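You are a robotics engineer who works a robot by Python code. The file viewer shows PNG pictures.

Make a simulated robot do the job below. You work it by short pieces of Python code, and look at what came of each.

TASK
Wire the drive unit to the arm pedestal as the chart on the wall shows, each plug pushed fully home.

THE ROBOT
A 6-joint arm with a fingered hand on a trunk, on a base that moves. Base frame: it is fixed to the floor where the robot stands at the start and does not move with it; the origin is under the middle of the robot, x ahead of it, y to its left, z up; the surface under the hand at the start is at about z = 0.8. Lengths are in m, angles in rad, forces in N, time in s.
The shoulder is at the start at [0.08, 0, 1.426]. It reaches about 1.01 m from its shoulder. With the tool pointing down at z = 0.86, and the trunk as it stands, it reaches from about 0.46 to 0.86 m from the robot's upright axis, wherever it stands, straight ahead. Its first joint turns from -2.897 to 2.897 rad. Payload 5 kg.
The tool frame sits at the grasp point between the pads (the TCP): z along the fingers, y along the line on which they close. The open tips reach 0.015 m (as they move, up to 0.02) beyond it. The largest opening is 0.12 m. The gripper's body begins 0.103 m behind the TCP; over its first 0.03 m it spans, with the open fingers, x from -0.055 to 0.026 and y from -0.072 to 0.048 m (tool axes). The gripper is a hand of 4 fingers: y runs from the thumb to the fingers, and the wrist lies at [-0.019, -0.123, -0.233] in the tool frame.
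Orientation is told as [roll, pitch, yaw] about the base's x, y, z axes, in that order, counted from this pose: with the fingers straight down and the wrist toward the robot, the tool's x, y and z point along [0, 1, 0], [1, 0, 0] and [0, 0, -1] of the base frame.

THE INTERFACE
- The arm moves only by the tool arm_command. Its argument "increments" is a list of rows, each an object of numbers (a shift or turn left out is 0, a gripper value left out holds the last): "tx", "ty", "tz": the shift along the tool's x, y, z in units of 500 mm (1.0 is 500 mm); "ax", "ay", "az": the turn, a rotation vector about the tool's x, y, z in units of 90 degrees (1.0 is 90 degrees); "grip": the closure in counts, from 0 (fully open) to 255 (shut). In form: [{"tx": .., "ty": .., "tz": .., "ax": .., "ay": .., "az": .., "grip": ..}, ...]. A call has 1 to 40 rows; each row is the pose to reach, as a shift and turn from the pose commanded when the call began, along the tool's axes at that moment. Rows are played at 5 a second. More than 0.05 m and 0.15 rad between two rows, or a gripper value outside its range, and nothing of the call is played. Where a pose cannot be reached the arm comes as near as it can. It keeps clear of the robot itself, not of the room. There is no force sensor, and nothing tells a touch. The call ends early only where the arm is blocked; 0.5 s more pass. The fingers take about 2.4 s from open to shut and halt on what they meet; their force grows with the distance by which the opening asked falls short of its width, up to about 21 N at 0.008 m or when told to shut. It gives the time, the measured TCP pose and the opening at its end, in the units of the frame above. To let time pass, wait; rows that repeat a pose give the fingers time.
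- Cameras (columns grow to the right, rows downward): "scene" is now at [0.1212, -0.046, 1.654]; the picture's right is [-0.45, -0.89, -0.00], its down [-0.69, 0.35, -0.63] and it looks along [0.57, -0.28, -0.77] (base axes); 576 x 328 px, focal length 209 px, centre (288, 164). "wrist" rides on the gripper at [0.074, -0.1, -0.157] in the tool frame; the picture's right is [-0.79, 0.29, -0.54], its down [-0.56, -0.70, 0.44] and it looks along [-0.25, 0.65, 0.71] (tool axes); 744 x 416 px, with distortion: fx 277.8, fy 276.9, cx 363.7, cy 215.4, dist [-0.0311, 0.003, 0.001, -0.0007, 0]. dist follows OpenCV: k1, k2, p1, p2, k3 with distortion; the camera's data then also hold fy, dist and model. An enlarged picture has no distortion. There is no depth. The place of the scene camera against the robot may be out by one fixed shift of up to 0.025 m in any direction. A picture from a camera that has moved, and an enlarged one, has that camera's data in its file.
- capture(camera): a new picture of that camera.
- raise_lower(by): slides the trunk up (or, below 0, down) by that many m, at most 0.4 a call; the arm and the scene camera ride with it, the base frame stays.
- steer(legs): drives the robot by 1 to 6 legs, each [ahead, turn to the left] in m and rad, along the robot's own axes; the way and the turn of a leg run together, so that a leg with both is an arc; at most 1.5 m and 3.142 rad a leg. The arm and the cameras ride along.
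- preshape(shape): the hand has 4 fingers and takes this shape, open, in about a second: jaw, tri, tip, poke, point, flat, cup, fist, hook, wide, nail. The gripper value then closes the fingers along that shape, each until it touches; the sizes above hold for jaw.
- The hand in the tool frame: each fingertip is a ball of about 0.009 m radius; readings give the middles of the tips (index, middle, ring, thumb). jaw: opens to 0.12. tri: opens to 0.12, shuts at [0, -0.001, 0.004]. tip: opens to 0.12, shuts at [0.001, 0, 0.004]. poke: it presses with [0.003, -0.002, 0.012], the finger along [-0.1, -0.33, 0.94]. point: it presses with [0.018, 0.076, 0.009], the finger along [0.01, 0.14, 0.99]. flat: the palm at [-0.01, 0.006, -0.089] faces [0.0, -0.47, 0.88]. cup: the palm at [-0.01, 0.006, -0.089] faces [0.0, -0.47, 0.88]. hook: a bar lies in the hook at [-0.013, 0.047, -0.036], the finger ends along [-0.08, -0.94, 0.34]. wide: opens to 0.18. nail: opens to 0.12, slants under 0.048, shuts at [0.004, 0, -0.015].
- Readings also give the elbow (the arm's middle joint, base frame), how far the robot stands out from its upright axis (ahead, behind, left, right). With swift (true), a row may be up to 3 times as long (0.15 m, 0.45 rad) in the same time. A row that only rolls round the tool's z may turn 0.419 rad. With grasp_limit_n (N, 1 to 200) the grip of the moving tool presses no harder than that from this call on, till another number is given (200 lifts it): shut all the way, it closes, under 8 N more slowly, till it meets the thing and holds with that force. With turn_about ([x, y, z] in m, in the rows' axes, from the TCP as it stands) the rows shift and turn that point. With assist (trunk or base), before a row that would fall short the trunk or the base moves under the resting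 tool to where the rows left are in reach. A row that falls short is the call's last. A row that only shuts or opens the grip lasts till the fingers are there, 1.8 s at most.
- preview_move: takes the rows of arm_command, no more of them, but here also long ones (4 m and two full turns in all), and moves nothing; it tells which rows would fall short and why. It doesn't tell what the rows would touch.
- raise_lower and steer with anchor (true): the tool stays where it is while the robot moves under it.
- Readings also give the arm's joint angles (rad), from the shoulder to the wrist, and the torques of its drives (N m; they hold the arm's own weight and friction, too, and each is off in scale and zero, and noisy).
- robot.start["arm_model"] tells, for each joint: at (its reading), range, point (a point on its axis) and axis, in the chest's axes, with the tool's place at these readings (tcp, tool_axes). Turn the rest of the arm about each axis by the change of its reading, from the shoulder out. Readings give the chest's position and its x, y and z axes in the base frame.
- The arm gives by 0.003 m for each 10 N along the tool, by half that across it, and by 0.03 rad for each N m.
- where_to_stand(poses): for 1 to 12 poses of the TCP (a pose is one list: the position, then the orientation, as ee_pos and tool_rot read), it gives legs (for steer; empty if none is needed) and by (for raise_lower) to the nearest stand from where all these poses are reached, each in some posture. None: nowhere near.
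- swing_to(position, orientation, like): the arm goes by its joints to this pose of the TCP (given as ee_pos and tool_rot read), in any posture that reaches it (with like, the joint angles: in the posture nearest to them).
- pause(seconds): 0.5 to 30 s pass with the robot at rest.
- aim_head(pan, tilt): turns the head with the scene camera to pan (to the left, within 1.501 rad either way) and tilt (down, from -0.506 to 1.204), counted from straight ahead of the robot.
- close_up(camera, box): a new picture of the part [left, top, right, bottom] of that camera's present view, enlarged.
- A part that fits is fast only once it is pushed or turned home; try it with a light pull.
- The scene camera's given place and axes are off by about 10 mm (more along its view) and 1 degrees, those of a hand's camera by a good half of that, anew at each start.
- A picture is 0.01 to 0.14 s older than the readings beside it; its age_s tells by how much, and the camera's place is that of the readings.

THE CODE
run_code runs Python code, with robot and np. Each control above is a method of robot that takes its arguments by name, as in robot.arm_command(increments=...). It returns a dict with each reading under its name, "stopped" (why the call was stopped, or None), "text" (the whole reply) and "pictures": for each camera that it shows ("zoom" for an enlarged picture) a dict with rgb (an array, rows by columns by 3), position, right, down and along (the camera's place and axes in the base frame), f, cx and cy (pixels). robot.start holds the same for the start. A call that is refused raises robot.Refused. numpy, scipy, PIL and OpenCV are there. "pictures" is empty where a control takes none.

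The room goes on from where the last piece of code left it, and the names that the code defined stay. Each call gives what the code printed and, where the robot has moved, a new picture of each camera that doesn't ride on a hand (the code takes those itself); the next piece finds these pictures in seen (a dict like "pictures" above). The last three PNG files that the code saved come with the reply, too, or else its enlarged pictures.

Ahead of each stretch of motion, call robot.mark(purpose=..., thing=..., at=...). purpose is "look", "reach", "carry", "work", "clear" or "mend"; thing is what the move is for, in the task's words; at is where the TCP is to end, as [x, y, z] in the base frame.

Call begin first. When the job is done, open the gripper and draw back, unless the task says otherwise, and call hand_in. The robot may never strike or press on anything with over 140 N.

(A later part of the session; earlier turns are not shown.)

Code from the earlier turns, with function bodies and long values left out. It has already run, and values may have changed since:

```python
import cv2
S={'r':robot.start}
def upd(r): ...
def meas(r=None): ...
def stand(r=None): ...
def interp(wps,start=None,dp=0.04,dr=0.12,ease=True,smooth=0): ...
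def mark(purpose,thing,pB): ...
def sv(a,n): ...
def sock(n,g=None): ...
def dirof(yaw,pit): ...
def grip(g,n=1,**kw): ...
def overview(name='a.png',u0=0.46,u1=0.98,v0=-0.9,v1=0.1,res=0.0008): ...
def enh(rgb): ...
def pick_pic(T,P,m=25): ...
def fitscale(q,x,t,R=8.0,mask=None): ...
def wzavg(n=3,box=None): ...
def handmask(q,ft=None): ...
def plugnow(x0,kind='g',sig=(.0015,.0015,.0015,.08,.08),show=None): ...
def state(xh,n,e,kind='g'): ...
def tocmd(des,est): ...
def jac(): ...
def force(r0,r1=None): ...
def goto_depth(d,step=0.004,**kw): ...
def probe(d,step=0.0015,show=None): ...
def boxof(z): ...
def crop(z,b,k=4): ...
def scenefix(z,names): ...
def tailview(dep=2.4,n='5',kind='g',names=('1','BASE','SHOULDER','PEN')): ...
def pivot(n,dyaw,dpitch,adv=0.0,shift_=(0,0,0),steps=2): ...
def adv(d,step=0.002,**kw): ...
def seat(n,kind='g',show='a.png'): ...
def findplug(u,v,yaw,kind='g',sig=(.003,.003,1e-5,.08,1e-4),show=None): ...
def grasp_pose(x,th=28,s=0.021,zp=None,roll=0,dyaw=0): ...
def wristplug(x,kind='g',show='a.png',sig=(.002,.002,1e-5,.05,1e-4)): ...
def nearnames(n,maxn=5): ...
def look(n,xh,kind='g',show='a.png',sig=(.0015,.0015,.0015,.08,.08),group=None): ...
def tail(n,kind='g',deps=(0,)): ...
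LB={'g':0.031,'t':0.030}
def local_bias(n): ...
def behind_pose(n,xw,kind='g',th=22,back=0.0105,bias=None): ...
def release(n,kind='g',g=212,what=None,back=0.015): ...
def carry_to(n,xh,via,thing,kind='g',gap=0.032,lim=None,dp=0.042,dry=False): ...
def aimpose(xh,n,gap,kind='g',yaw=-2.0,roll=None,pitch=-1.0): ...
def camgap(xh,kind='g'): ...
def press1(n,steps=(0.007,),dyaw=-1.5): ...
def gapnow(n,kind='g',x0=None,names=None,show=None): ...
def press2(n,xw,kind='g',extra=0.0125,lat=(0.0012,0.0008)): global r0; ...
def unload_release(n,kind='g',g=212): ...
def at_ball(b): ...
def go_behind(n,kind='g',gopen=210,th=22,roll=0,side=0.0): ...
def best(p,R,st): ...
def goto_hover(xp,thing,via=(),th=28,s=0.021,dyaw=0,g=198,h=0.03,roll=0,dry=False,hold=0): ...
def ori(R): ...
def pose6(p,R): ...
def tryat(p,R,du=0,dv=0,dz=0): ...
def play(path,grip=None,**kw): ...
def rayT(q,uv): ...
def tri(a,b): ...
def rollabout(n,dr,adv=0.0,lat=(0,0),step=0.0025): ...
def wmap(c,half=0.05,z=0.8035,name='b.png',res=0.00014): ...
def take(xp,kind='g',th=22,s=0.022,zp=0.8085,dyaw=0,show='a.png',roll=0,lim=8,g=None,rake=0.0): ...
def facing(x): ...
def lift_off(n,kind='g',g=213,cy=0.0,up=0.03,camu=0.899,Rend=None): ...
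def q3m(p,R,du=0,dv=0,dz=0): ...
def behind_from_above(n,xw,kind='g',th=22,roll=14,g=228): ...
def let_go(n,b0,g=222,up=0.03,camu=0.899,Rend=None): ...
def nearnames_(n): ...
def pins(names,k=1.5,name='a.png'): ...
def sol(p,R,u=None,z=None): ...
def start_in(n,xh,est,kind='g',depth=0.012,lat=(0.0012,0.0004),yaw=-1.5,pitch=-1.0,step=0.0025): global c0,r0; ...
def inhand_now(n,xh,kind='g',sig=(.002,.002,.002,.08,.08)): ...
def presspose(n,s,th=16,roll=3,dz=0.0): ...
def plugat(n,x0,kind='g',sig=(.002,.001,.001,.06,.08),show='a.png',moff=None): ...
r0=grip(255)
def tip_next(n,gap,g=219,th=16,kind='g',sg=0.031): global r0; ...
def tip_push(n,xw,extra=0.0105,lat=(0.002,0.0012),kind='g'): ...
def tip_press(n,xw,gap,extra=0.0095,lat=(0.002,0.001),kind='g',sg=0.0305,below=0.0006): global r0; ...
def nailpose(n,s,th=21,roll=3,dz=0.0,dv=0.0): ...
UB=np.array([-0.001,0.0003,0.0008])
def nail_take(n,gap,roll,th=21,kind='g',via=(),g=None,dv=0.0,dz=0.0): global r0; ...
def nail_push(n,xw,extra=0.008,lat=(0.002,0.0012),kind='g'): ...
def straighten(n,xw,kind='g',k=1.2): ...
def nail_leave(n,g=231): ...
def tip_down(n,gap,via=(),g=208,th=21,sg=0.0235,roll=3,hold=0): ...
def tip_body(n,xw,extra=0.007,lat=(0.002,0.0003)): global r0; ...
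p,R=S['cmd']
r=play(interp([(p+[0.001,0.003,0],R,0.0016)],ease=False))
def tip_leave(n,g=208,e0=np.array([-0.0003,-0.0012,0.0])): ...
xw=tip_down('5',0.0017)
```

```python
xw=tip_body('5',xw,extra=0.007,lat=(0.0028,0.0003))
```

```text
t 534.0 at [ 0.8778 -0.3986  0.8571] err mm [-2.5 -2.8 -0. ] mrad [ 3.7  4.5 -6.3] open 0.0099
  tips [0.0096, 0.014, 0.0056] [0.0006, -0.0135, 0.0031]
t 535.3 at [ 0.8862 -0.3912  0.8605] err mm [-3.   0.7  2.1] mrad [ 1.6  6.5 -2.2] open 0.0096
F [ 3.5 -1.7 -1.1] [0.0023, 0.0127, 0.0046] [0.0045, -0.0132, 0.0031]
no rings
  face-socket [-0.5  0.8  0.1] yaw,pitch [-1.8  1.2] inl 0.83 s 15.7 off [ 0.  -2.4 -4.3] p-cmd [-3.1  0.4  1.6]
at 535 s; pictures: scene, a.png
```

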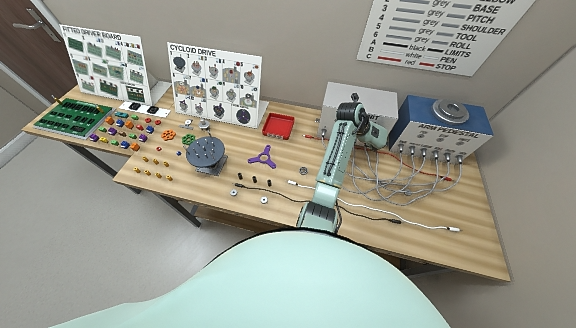

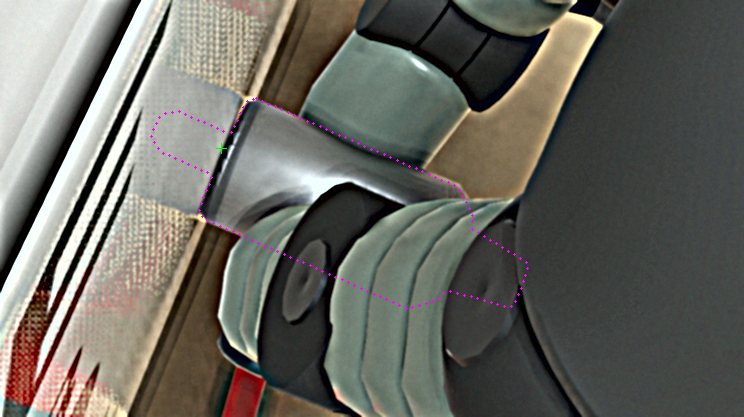

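```python
def tip_leave(n,g=208,e0=np.array([-0.0003,-0.0012,0.0])):
    p,R=S['cmd']; p1=meas()[0]-e0+[0.0005,0,0]; p2=p1.copy(); p2[0]=min(p1[0],0.885); mark('clear','plug in '+n,p2+[0,0,0.028])
    play([(0.5*(p+p1),R),(p1,R),(p1,R),(p1,R),(p1,R),(p1+[0,0,0.012],R),(p2+[0,0,0.028],R)],grip=[None,None]+[g]*5)
tip_leave('5')
pins(['3','4','5','6','BASE'],name='b.png')
```

```text
t 538.0 at [ 0.8847 -0.3925  0.8904] err mm [-0.3 -2.5  1.9] mrad [ 1.6  0.5 -3.5] open 0.0218
cam [ 0.8984 -0.3026  1.0683]
at 538 s; pictures: scene, b.png
```

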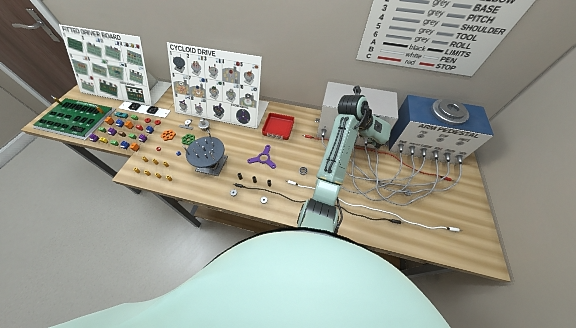

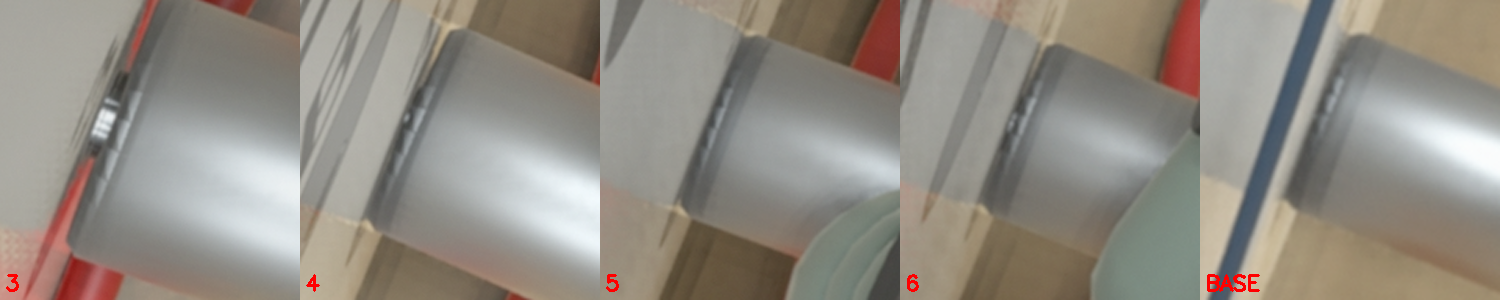

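```python
xw=tip_down('3',0.001,sg=0.0245)
xw=tip_body('3',xw,extra=0.0065,lat=(0.0015,0.0))
pins(['3'],name='b.png')
```

```text
rows 5 min margin 0.28 max joint step 0.07 end q [-0.05  0.46  1.56 -0.62 -1.69  1.58]
t 539.5 at [ 0.8799 -0.3066  0.8571] err mm [ 0.3 -1.3  1. ] mrad [ 1.6  0.5 -3.5] open 0.0215
  face-socket [-0.7 -0.1  0.1] yaw,pitch [-0.1  0.5] inl 0.92 s 24.1 off [-0.   0.1  0.5] p-cmd [ 0.1 -0.5  0.8]
t 540.9 at [ 0.8806 -0.3069  0.859 ] err mm [ 1.  -1.7  1.9] mrad [ 1.6  0.5 -4.5] open 0.0109
  tips [0.0022, 0.0139, 0.0053] [-0.0027, -0.0143, 0.0029]
t 541.9 at [ 0.8824 -0.3053  0.8587] err mm [-4.7 -1.6  1.4] mrad [ 0.6  4.5 -3.3] open 0.0097
F [9.8 1.6 1.3] [0.0022, 0.0139, 0.0053] [-0.0027, -0.0143, 0.0029]
  face-socket [-0.9 -0.1 -0.1] yaw,pitch [1.5 0.5] inl 0.98 s 21.6 off [ 0.   0.2 -1.7] p-cmd [-4.4 -2.3  1.5]
cam [ 0.8968 -0.2153  1.0365]
at 542 s; pictures: scene, a.png, b.png
```

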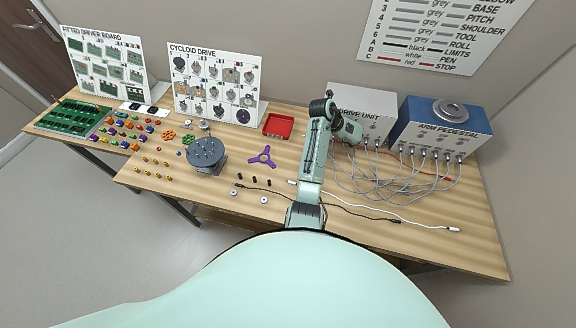

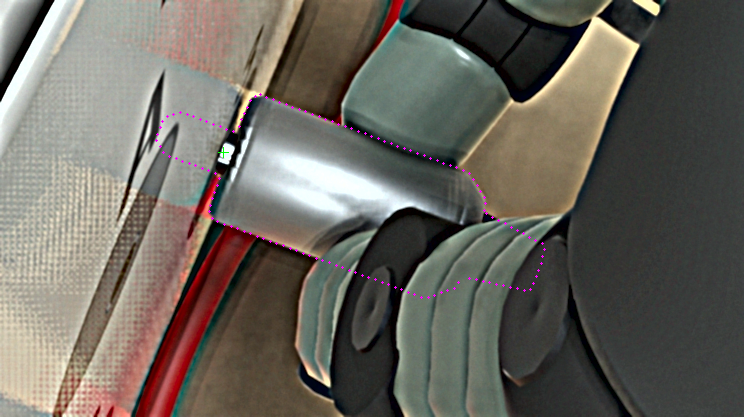

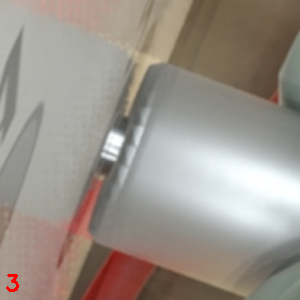

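```python
p,R=S['cmd']; r=play(interp([(p+[0.003,0.002,0],R,0.0018)],ease=False)); print('F',force(r0).round(1),r['fingertips'][0],r['fingertips'][3])
xw=gapnow('3','g',x0=np.r_[sock('3'),0,0],show='a.png'); pins(['3'],name='b.png')
```

```text
t 542.8 at [ 0.8834 -0.3046  0.8596] err mm [-6.8 -2.9  2.3] mrad [ 0.7  8.5 -8. ] open 0.0097
F [16.   3.8  0.4] [0.0022, 0.0139, 0.0053] [-0.0027, -0.0143, 0.0029]
no rings
  face-socket [-0.6  0.3  0.5] yaw,pitch [0.7 1.4] inl 0.98 s 20.9 off [ 0.  -0.2 -1.7] p-cmd [-6.4 -3.3  1.9]
cam [ 0.8988 -0.2147  1.0373]
at 543 s; pictures: scene, a.png, b.png
```

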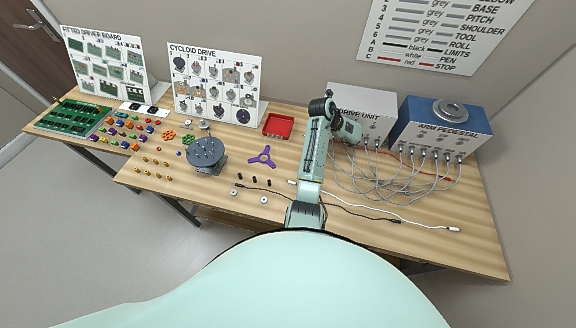

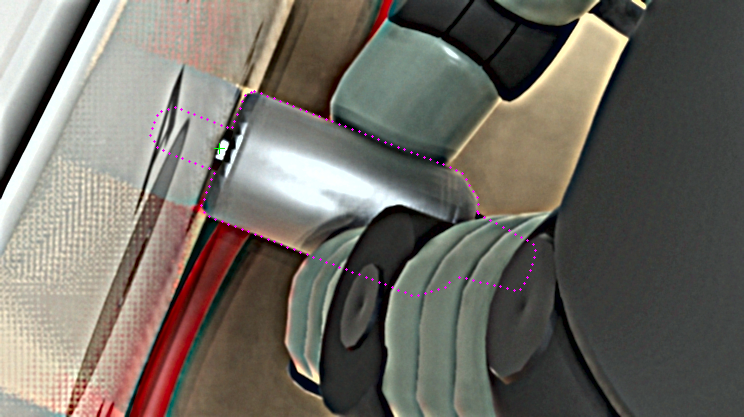

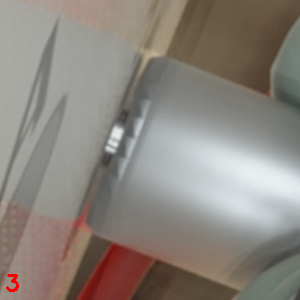

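```python
p,R=S['cmd']; r=play([(p+[0.001,0.002,0.0005],R),(p+[0.002,-0.002,0.0005],R),(p+[0.003,0.0008,0.0],R)]); print('F',force(r0).round(1),r['fingertips'][0],r['fingertips'][3])
xw=gapnow('3','g',x0=np.r_[sock('3'),0,0],show='a.png'); pins(['3'],name='b.png')
```

```text
t 543.8 at [ 0.8855 -0.3048  0.8593] err mm [-7.7 -3.9  2. ] mrad [  1.7   9.5 -12. ] open 0.0105
F [17.8  4.  -0.3] [0.009, 0.0134, 0.0042] [-0.0057, -0.0116, 0.0025]
no rings
  face-socket [ 0.6  0.3 -1.2] yaw,pitch [ 4.4 -2. ] inl 0.95 s 17.1 off [-0.1 -1.3 -4.7] p-cmd [-5.8 -2.9  3.1]
cam [ 0.9015 -0.2151  1.0371]
at 544 s; pictures: scene, a.png, b.png
```

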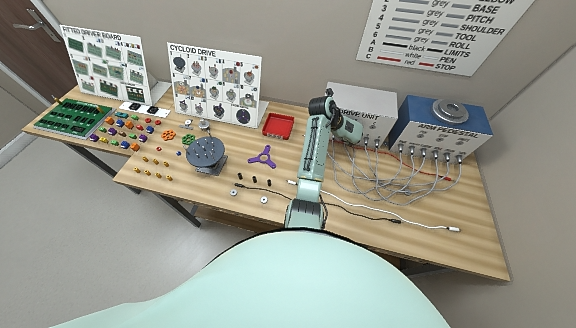

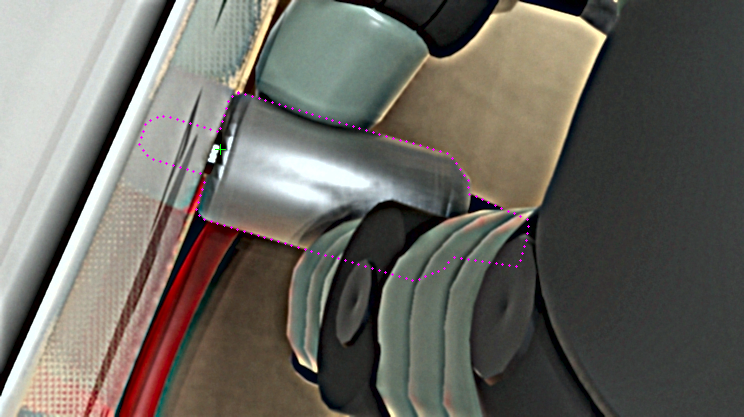

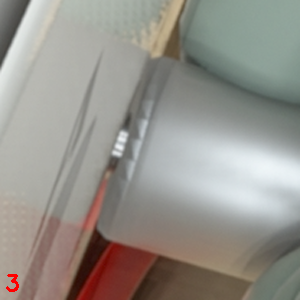

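```python
p,R=S['cmd']; r=play([(p+[-0.0005,0.0018,0],R),(p+[-0.001,0.0035,-0.0003],R)]); print('F',force(r0).round(1),r['fingertips'][0],r['fingertips'][3])
xw=gapnow('3','g',x0=np.r_[sock('3'),0,0],show='a.png'); pins(['3'],name='b.png')
```

```text
t 544.7 at [ 0.8895 -0.3016  0.8624] err mm [-2.6 -4.2  5.4] mrad [-1.3  2.5 -9.4] open 0.0095
F [ 8.8  6.1 -4. ] [0.002, 0.0144, 0.0049] [-0.0005, -0.0111, 0.0024]
no rings
  face-socket [0.5 2.2 2.4] yaw,pitch [ 1.3 11.4] inl 0.85 s 14.1 off [ 1.3 -0.5 -6.4] p-cmd [-2.3 -3.6  5.9]
cam [ 0.9041 -0.2113  1.04  ]
at 545 s; pictures: scene, a.png, b.png
```

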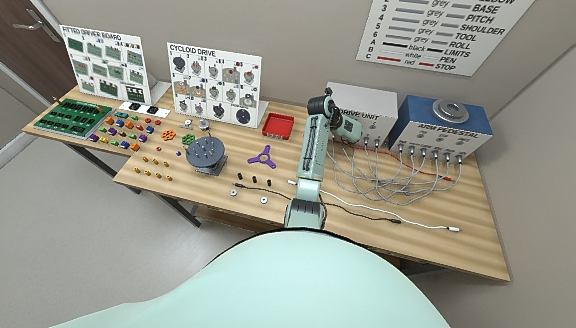

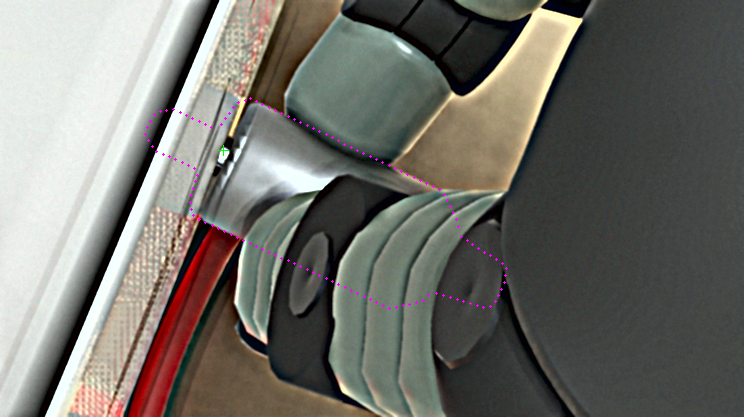

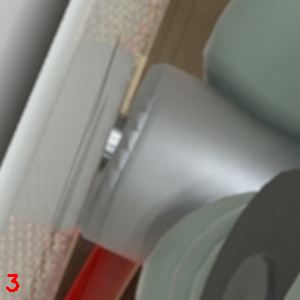

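```python
p,R=S['cmd']; p1=meas()[0]-np.array([0,-0.0012,0.001])+[-0.001,-0.001,-0.002]
ph,Rh=nailpose('3',0.047,21,-6,0.066); mark('mend',S['what'],ph)
play([(0.5*(p+p1),R),(p1,R),(p1,R),(p1,R)]+interp([(p1+[-0.003,0,0.015],R,0.015),(ph,Rh,0.025)],start=(p1,R),ease=False),grip=[None]+[208]*20)
r=upd(robot.preshape(shape='nail')); r=grip(232)
xw=nail_take('3',0.0009,-6,dv=0.001)
```

```text
t 546.7 at [ 0.8618 -0.3089  0.9041] err mm [ 0.2 -2.1  0.5] mrad [ 2.7 -1.5 -2.3] open 0.024
t 550.8 open 0.011 [0.0044, 0.0155, -0.0154] [0.0038, -0.0165, -0.016] None
rows 5 min margin 0.29 max joint step 0.05 end q [-0.11  0.41  1.54 -0.79 -1.63  1.62]
t 553.0 at [ 0.8695 -0.3085  0.8379] err mm [-1.7 -1.9  1.6] mrad [ 2.7  1.5 -2.7] open 0.004
  face-socket [-0.7  0.6  1. ] yaw,pitch [5.4 5.8] inl 0.96 s 38.7 off [ 0.5 -1.2 -4.1] p-cmd [-1.6 -1.3  1.2]
  tips [0.0048, 0.0101, -0.0159] [0.0027, -0.0091, -0.0181]
at 553 s; pictures: scene, a.png
```

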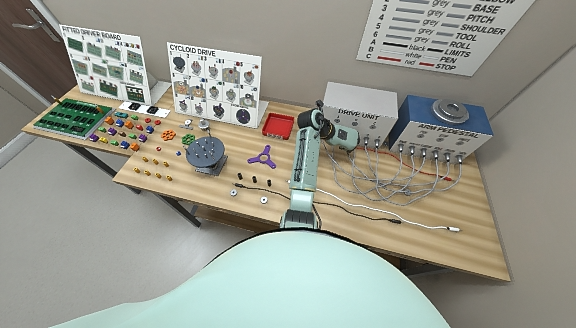

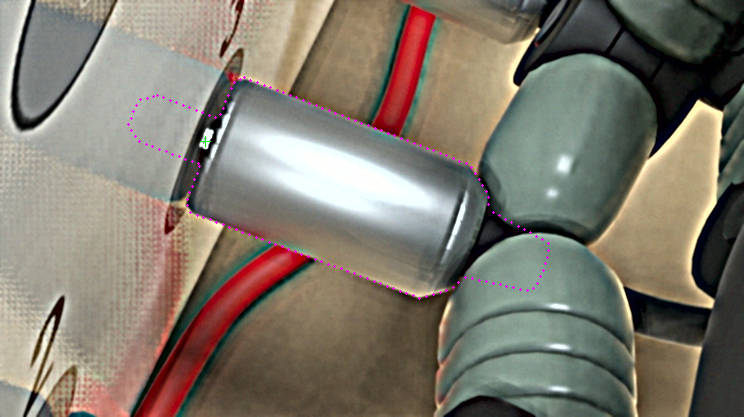

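```python
p,R=S['cmd']; p1=p+[0,-0.0005,-0.0045]
play([(p,R),(p,R),(p,R),(p1,R),(p1,R),(p1,R)],grip=[230,230,230,230,230,255]); r0=S['r']
xw=gapnow('3','g',x0=xw,show='a.png'); print(r0['fingertips'][0],r0['fingertips'][3]); S['b0']=S['bias_now'].copy()
```

```text
t 556.0 at [ 0.8712 -0.3075  0.8328] err mm [ 0.  -0.4  1. ] mrad [ 2.7  1.5 -2.7] open 0.0009
  face-socket [-0.6 -0.1  0.5] yaw,pitch [ 4.2 -0.8] inl 0.96 s 36.4 off [ 0.2 -1.4  4.7] p-cmd [-0.3 -1.   0.2]
[0.0059, 0.0077, -0.0151] [0.0042, -0.0079, -0.0192]
at 556 s; pictures: scene, a.png
```

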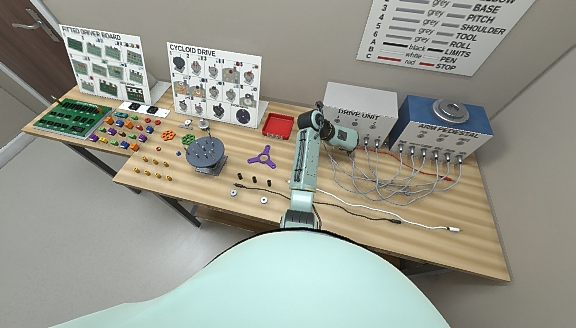

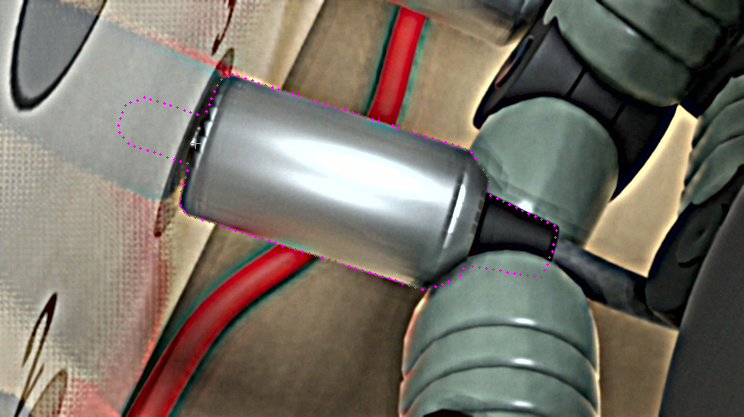

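```python
p,R=S['cmd']; p1=p+[0,0.0,0.0035]
play([(p,R),(p,R),(p,R),(p1,R),(p1,R)],grip=230)
xw=gapnow('3','g',x0=xw,show='a.png'); print(S['r']['fingertips'][0],S['r']['fingertips'][3])
```

```text
t 558.1 at [ 0.8696 -0.3091  0.8362] err mm [-1.6 -2.   0.9] mrad [ 4.7 -1.5 -0.3] open 0.0116
  face-socket [-0.6 -0.   0.3] yaw,pitch [ 3.6 -0.3] inl 0.97 s 37.4 off [ 0.1 -1.4  3.1] p-cmd [-0.4 -1.2  0.6]
[0.0036, 0.0152, -0.0141] [0.0031, -0.017, -0.0159]
at 558 s; pictures: scene, a.png
```

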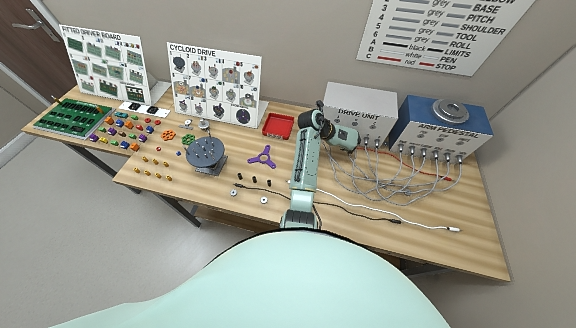

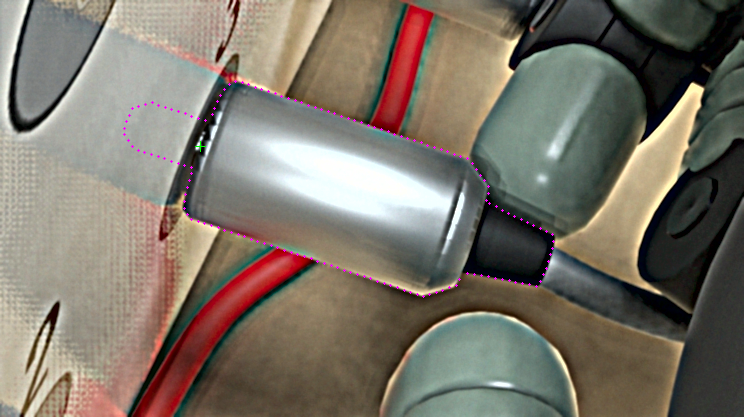

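```python
p,R=S['cmd']; p1=p+[0,0.0,0.002]
r0=play([(p1,R),(p1,R)],grip=[None,255])
xw=gapnow('3','g',x0=xw,show='a.png'); print(r0['fingertips'][0],r0['fingertips'][3]); S['b0']=S['bias_now'].copy()
```

```text
t 559.6 at [ 0.87   -0.3092  0.839 ] err mm [-1.1 -2.1  1.7] mrad [ 3.7 -0.5 -5.4] open 0.0014
  face-socket [ 0.5 -0.4 -0. ] yaw,pitch [ 3.  -1.3] inl 0.99 s 38.1 off [ 0.  -0.4  0.3] p-cmd [-1.3 -2.2  0.5]
[0.0068, 0.0093, -0.0143] [0.0032, -0.0109, -0.017]
at 560 s; pictures: scene, a.png
```

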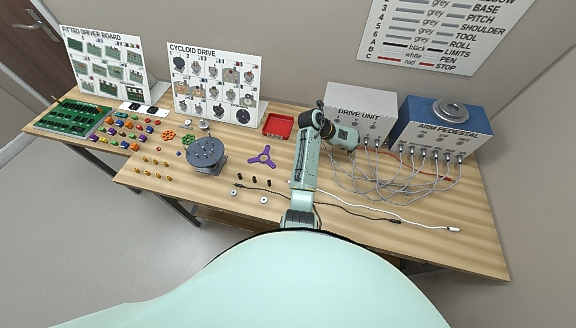

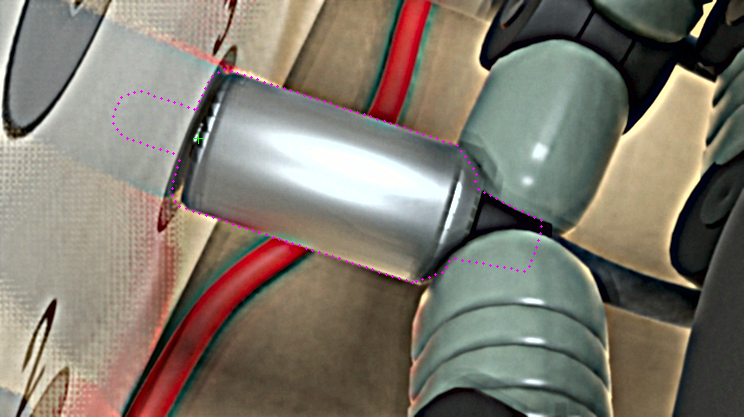

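```python
xw[0]=sock('3')[0]-0.0006
xw=nail_push('3',xw,extra=0.008,lat=(0.0025,0.0))
```

```text
t 560.7 at [ 0.8724 -0.3084  0.8386] err mm [-8.9 -5.3  1.9] mrad [  4.7  -2.5 -11.2] open 0.0009
F [19.9  3.9  0.7] [0.0037, 0.0096, -0.0155] [0.0019, -0.0099, -0.0172]
  face-socket [ 0.5 -0.3 -0.1] yaw,pitch [ 0.9 -1.4] inl 0.92 s 37.9 off [ 0.  -0.1  0.5] p-cmd [-8.8 -4.4  1.1]
at 561 s; pictures: scene, a.png
```

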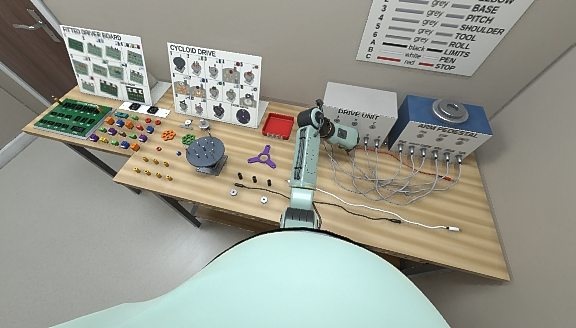

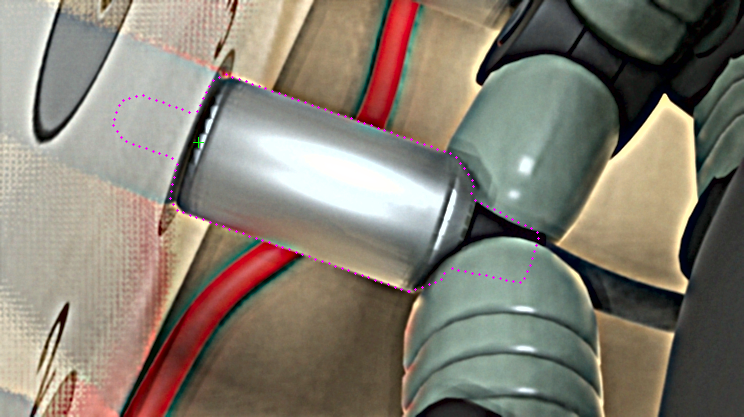

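```python
def nail_down(n,gap,roll,th=21,kind='g',via=(),g=None,dv=0.0,dz=-0.0015):
    s=LB[kind]+gap
    pa,Rn=nailpose(n,s+0.0095,th,roll,dz,dv); pa-=UB
    S['what']='plug in %s, pressed home'%n; mark('reach',S['what'],pa)
    play(interp(list(via)+[(pa+[0,0,0.018],Rn,0.025),(pa,Rn,0.009)],ease=False),grip=g)
    xw=gapnow(n,kind,x0=np.r_[sock(n)-[gap,0,0],0,0],show='a.png'); S['b0']=S['bias_now'].copy(); return xw
def nail_cage(n,xw,kind='g',sg=None):
    global r0
    sg=sg or LB[kind]+0.0062
    p,R=S['cmd']; ft=np.array(S['r']['fingertips']); c=S['pinch']+R@(np.array([0.0042,-0.0006,-0.016])-(ft[0]+ft[3])/2); a=dirof(*xw[3:])
    d=xw[:3]-sg*a-c; d[1]*=0.6; p1=p+d+[0,0,0.0003]
    r0=play([(p1,R),(p1,R)],grip=[None,255],grasp_limit_n=200)
    xw=gapnow(n,kind,x0=xw,show='a.png'); print('  tips',r0['fingertips'][0],r0['fingertips'][3]); S['b0']=S['bias_now'].copy(); return xw
nail_leave('3')
xw=nail_down('2',0.001,-7)
xw=nail_cage('2',xw)
```

```text
t 563.1 at [ 0.8602 -0.3055  0.8659] err mm [-1.  -0.3  2.7] mrad [ 4.7 -1.5  1.7] open 0.0129
t 564.4 at [ 0.8666 -0.2617  0.8397] err mm [-1.3  0.7  4.3] mrad [6.2 0.5 0.4] open 0.0114
  face-socket [-1.7  0.2 -0.1] yaw,pitch [-1.7  3.3] inl 0.97 s 39.2 off [ 0.3  1.8 -3.6] p-cmd [-1.2 -0.   3.6]
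t 565.8 at [ 0.8653 -0.2635  0.8323] err mm [-5.2 -1.9  0.6] mrad [ 3.2  3.5 -9.9] open 0.0028
  face-socket [-1.5 -0.5 -0.8] yaw,pitch [2.9 6.4] inl 0.99 s 38.3 off [ 0.2 -0.3 -1.3] p-cmd [-4.3 -2.7  0.6]
  tips [0.0101, 0.0091, -0.0144] [0.0033, -0.0097, -0.0182]
at 566 s; pictures: scene, a.png
```

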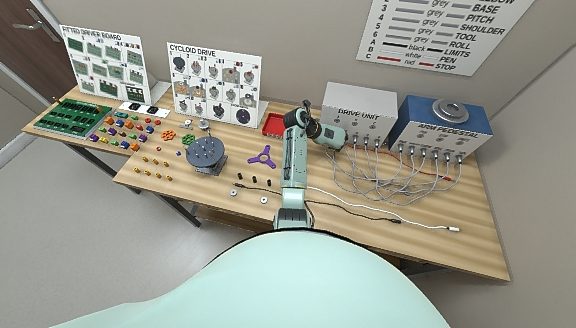

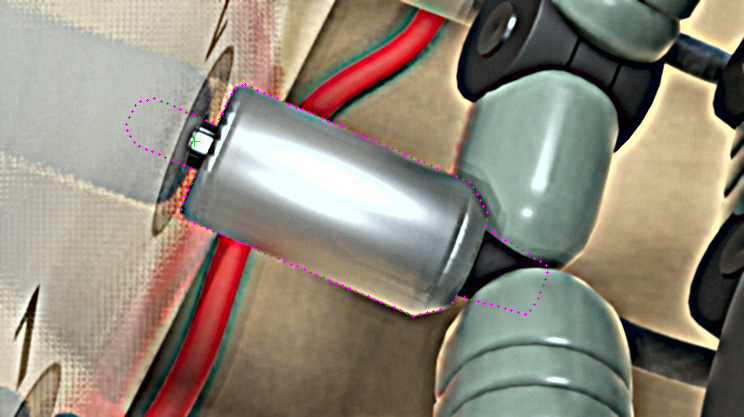

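```python
p,R=S['cmd']; S['b0']=np.array([-0.0012,-0.001,0.001]); mark('work',S['what'],p+[0.002,0.002,0.004])
r=play([(p+[-0.0015,0.0015,0.002],R),(p+[-0.002,0.0025,0.004],R),(p+[0.001,0.003,0.004],R),(p+[0.004,0.0035,0.004],R),(p+[0.0065,0.004,0.004],R)]); print('F',force(r0).round(1),r['fingertips'][0],r['fingertips'][3])
xw=gapnow('2','g',x0=np.r_[sock('2'),0,0],show='a.png')
```

```text
t 567.0 at [ 0.8665 -0.264   0.8351] err mm [-10.4  -6.4  -0.6] mrad [  5.2   7.4 -16.4] open 0.0023
F [15.   4.1  2.3] [0.0096, 0.0099, -0.0148] [0.0026, -0.0089, -0.0183]
  face-socket [-0.4 -0.3 -0.2] yaw,pitch [2.7 4.6] inl 0.98 s 38.8 off [ 0.2 -0.4 -1.7] p-cmd [-9.8 -5.5 -1.4]
at 567 s; pictures: scene, a.png
```

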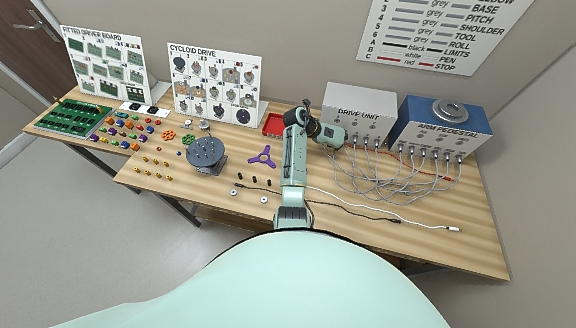

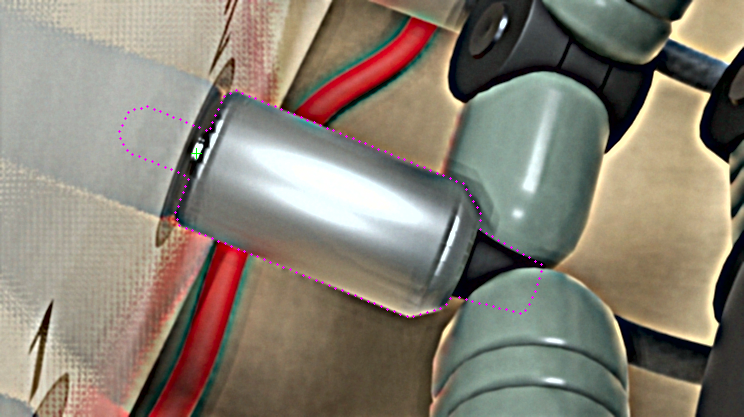

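```python
xw=straighten('2',xw,k=1.15); print(S['r']['fingertips'][0])
```

```text
t 567.7 at [ 0.8654 -0.2627  0.8367] err mm [-11.5  -7.   -2.3] mrad [  5.2   7.4 -18.4] open 0.0023
F [14.8  5.8  4.2]
  face-socket [ 0.1 -0.1  0.1] yaw,pitch [0. 0.] inl 0.98 s 39.2 off [ 0.  -0.1 -0.9] p-cmd [-10.   -5.5  -2. ]
[0.01, 0.0105, -0.0143]
at 568 s; pictures: scene, b.png
```

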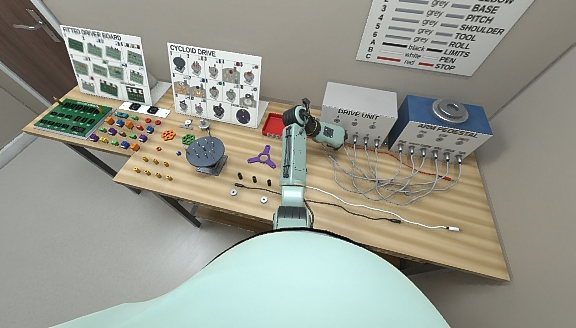

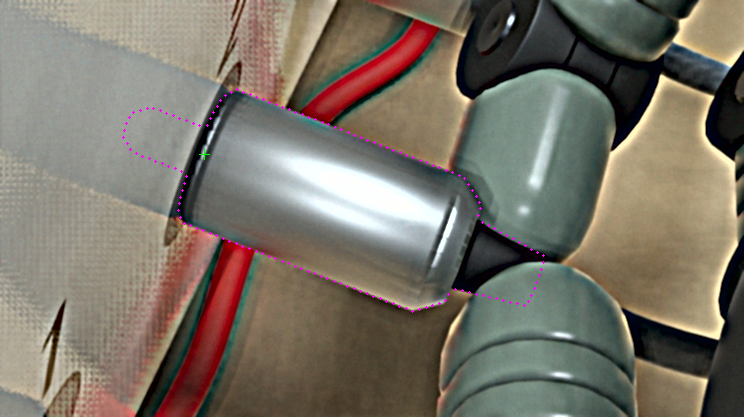

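```python
nail_leave('2')
ph,Rh=nailpose('1',0.043,15.5,-12,0.026); ph-=UB; mark('reach','plug in 1, pressed home',ph-[0,0,0.026])
play(interp([(ph,Rh,0.035)],ease=False))
pins(['1','2','3','4','5'],name='c.png')
```

```text
t 570.1 at [ 0.8535 -0.2615  0.8633] err mm [-2.2 -1.3  1.3] mrad [4.2 3.5 1.1] open 0.0122
t 571.1 at [ 0.8649 -0.2197  0.8644] err mm [ 0.3 -0.9  1.4] mrad [-0.6 -6.3 -1.1] open 0.0122
cam [ 0.8939 -0.0869  1.0109]
at 571 s; pictures: scene, c.png
```

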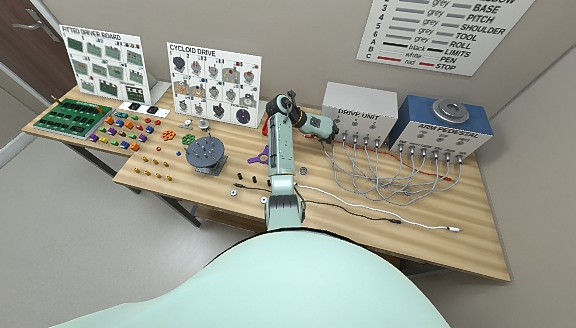

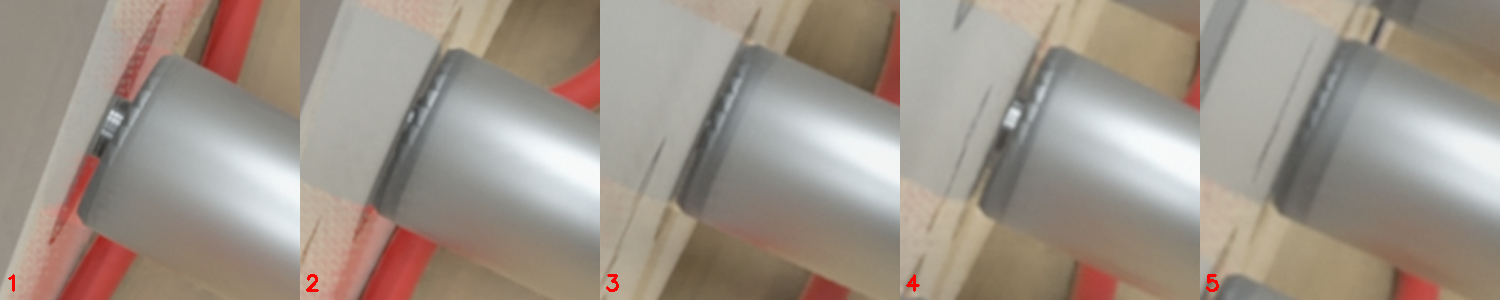

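```python
ph,Rh=presspose('1',0.03,21,3,0.052); ph-=UB
play(interp([(ph,Rh,0.03)],ease=False))
r=upd(robot.preshape(shape='tip')); grip(208)
xw=tip_down('1',0.0012,sg=0.0255)
```

```text
t 572.5 at [ 0.8746 -0.2171  0.9098] err mm [-0.2 -1.8  1.7] mrad [-0.4  0.5 -2.5] open 0.0122
t 575.8 open 0.0218 [0.0015, 0.0165, 0.0041] [-0.0005, -0.0185, 0.0025] None
rows 4 min margin 0.20 max joint step 0.06 end q [-0.22  0.49  1.52 -0.67 -1.76  1.71]
t 577.7 at [ 0.8782 -0.2166  0.8574] err mm [ 0.1 -1.3  1.3] mrad [-0.4  0.5 -2.5] open 0.0202
  face-socket [-1.1  0.3  0.3] yaw,pitch [-2.   3.7] inl 0.95 s 24.9 off [ 0.1  1.8 -0.6] p-cmd [ 0.1 -0.9  0.7]
at 578 s; pictures: scene, a.png
```

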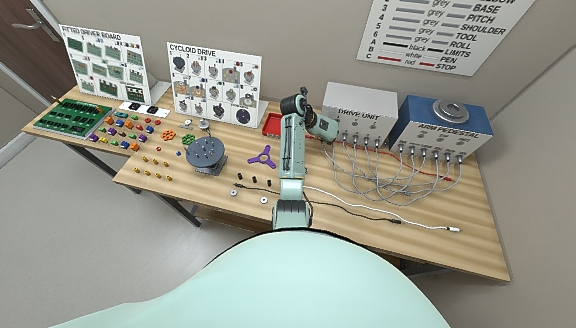

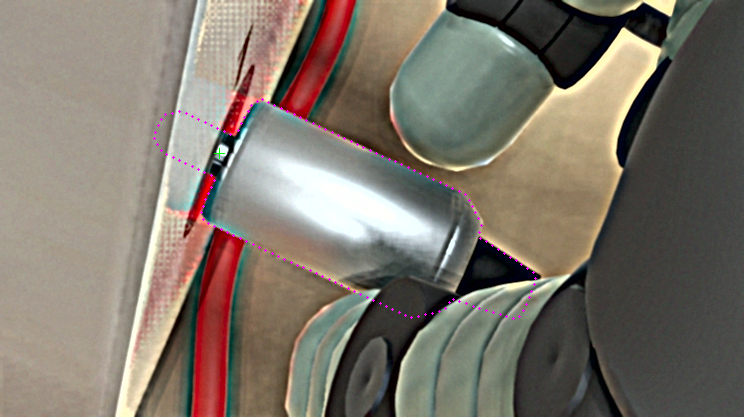

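```python
def tip_body(n,xw,extra=0.007,lat=(0.002,0.0003),dz=-0.0004):
    global r0
    p,R=S['cmd']; c=S['pinch']; a=dirof(*xw[3:]); s=(xw[:3]-c)@a
    p1=p+(xw[:3]-s*a-c)+[0,0,dz]; d=s*a; d[0]=0; gap=max(0,sock(n)[0]-xw[0])+0.0004; mark('work',S['what'],p1+d+[gap,0,0])
    r0=play([(p1,R),(p1,R)],grip=[None,255],grasp_limit_n=200); print('  tips',r0['fingertips'][0],r0['fingertips'][3])
    r=play(interp([(p1+d+[0.002,0,0],R,0.0025),(p1+d+[gap+extra,lat[0],lat[1]],R,0.0025)],ease=False)); print('F',force(r0).round(1),r['fingertips'][0],r['fingertips'][3])
    return gapnow(n,'g',x0=np.r_[sock(n),0,0],show='a.png')
xw=tip_body('1',xw,extra=0.007,lat=(0.002,0.0))
pins(['1'],name='b.png')
```

```text
t 579.2 at [ 0.8778 -0.2149  0.8549] err mm [-0.4 -1.4 -0.2] mrad [-1.4  0.5 -6.5] open 0.01
  tips [0.0017, 0.0131, 0.0051] [0.0, -0.0135, 0.0032]
t 580.5 at [ 0.8826 -0.214   0.8566] err mm [-4.  -1.6 -0.1] mrad [-1.3  5.5 -8.2] open 0.0097
F [10.2  0.6  1.2] [0.0017, 0.0131, 0.0051] [-0.0021, -0.014, 0.002]
  face-socket [-0.1  1.4  1.8] yaw,pitch [ 1.2 -1.8] inl 0.90 s 21.6 off [ 0.1 -1.9  1.6] p-cmd [-3.3 -0.3  1.1]
cam [ 0.8976 -0.1237  1.0342]
at 580 s; pictures: scene, a.png, b.png
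```

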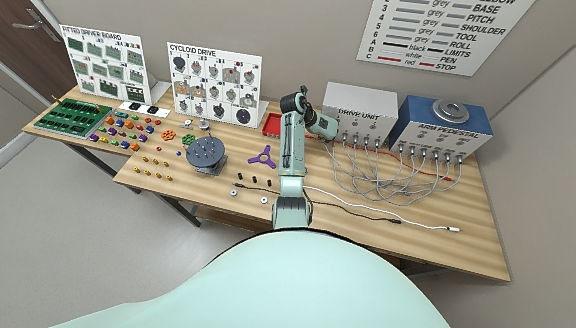

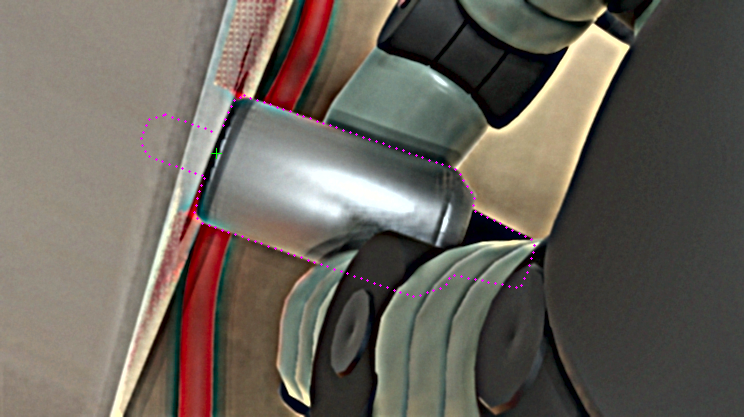

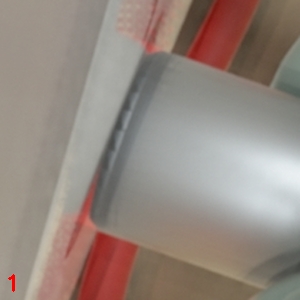

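```python
tip_leave('1')
xw=tip_down('4',0.0008,sg=0.0255)
xw=tip_body('4',xw,extra=0.0075,lat=(0.0025,0.0))
pins(['4'],name='b.png')
```

```text
t 583.1 at [ 0.8843 -0.214   0.8852] err mm [ 0.9 -1.2  0.6] mrad [-1.4 -1.5 -3.6] open 0.02
rows 7 min margin 0.22 max joint step 0.06 end q [ 0.03  0.46  1.57 -0.59 -1.65  1.52]
t 584.8 at [ 0.8786 -0.3505  0.8574] err mm [-0.4 -0.2  1.3] mrad [-1.4 -0.5 -2.5] open 0.0197
  face-socket [-0.7  0.3  0.9] yaw,pitch [3.4 2.6] inl 0.91 s 25.6 off [ 0.  -1.4  1.7] p-cmd [-0.2 -0.3 -0.2]
t 586.3 at [ 0.8769 -0.3519  0.8575] err mm [-2.1 -0.2  0.1] mrad [ 0.6  1.5 -8.4] open 0.0094
  tips [0.0082, 0.0127, 0.005] [0.0007, -0.0138, 0.0034]
t 587.4 at [ 0.8828 -0.3517  0.8593] err mm [-4.8 -3.9  0.7] mrad [-0.3  3.5 -8.3] open 0.0096
F [8.8 1.1 0.1] [0.0026, 0.0141, 0.0053] [-0.0025, -0.0145, 0.0028]
  face-socket [-0.3 -0.1  0.7] yaw,pitch [4.5 1.1] inl 0.97 s 22.5 off [ 0.1 -1.1 -1.6] p-cmd [-5.2 -3.2  0.5]
cam [ 0.8974 -0.2615  1.037 ]
at 587 s; pictures: scene, a.png, b.png
```

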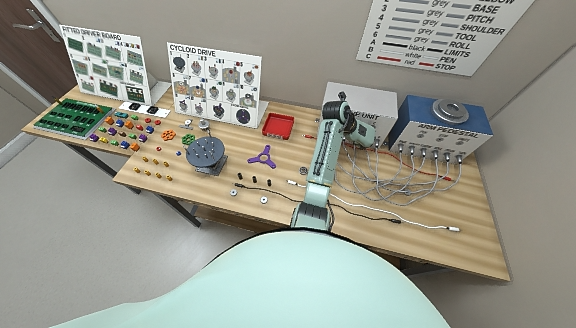

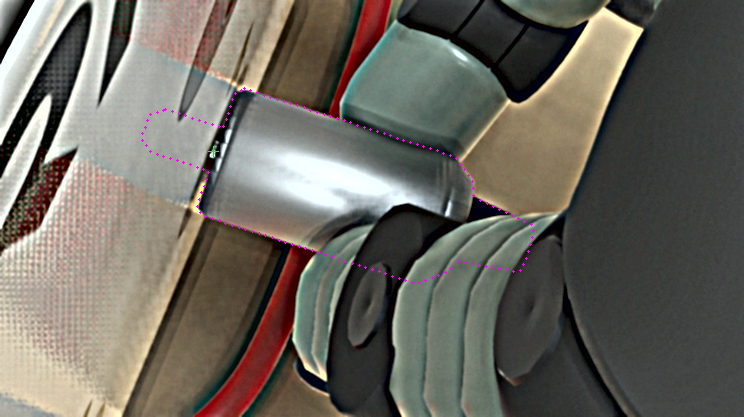

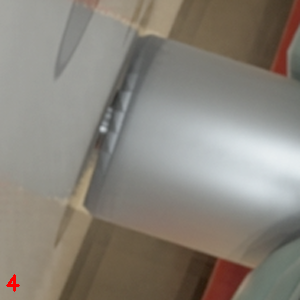

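```python
p,R=S['cmd']; r=play(interp([(p+[0.0012,0.0028,0],R,0.0016)],ease=False)); print('F',force(r0).round(1),r['fingertips'][0],r['fingertips'][3])
pins(['4'],name='b.png')
tip_leave('4')
pins(['3','4','5','6','BASE'],name='c.png')
im=overview('a.png',v1=0.15)
```

```text
t 588.2 at [ 0.8823 -0.3479  0.8593] err mm [-6.5 -3.   0.7] mrad [ -2.3   5.5 -10.2] open 0.0095
F [10.1  3.1  0. ] [0.0026, 0.0141, 0.0053] [-0.0015, -0.0124, 0.002]
cam [ 0.8974 -0.2575  1.0368]
t 590.8 at [ 0.8821 -0.35    0.8883] err mm [-1.  -3.3  1. ] mrad [-0.4 -1.5 -2.6] open 0.0242
cam [ 0.8953 -0.2598  1.0661]
at 591 s; pictures: scene, b.png, c.png, a.png
```

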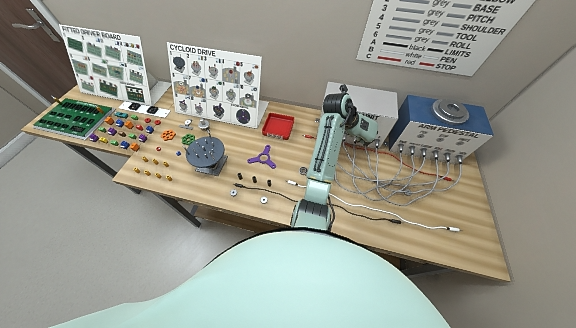

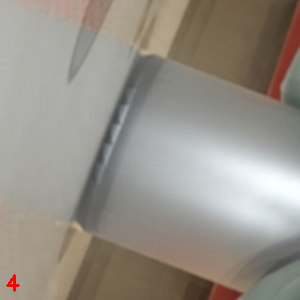

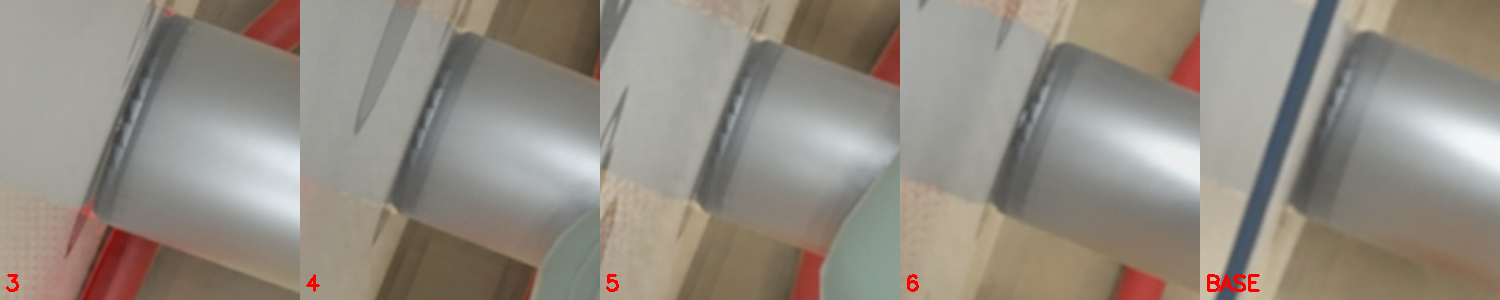

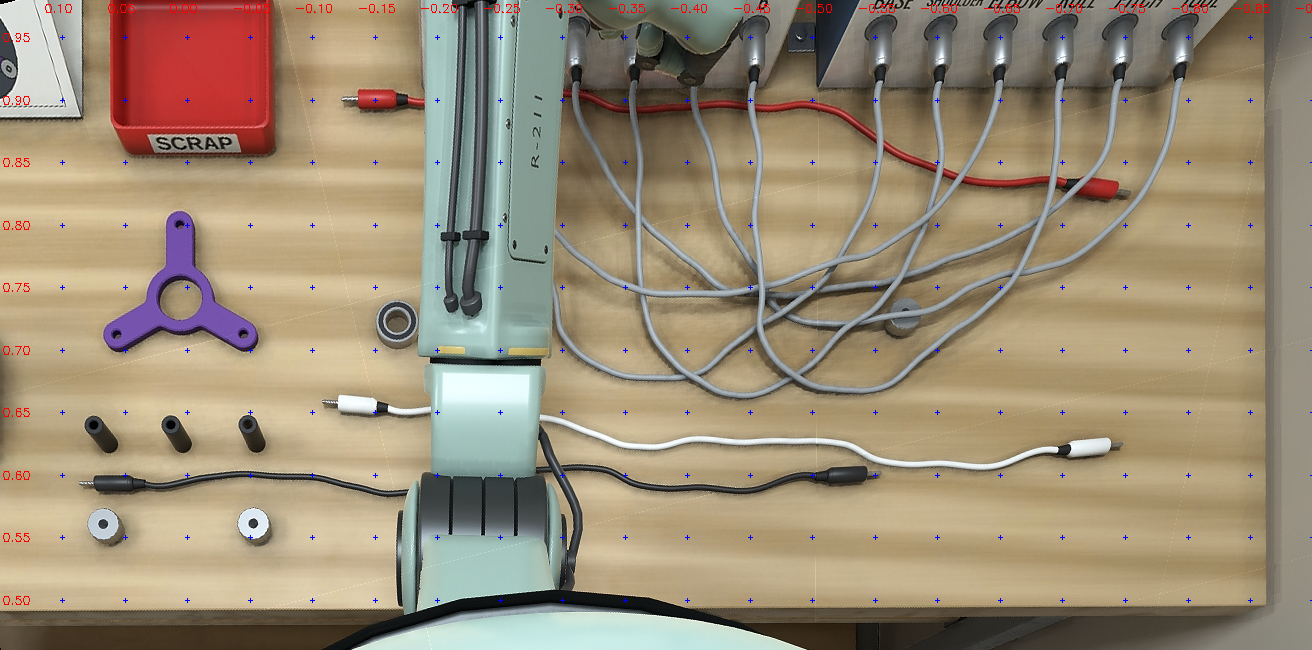

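```python
import inspect
c=robot.capture(camera='scene'); 
sv(cv2.resize(c['pictures']['scene']['rgb'],None,fx=2,fy=2,interpolation=cv2.INTER_CUBIC),'b.png')
o=overview('a.png',0.46,0.95,-0.87,0.2,0.0007)
print(stand(),meas()[0],S['r']['joint angles'] if 'joint angles' in S['r'] else S['r'].keys())
```

```text
[np.float64(0.16037916353765277), np.float64(-0.22598410099598343), np.float64(0.007787560027638227), np.float64(1.304)] [ 0.88207256 -0.35000029  0.8883    ] [0.028, 0.496, 0.0, 1.609, -0.597, -1.71, 1.48]
at 591 s; pictures: b.png, a.png
```

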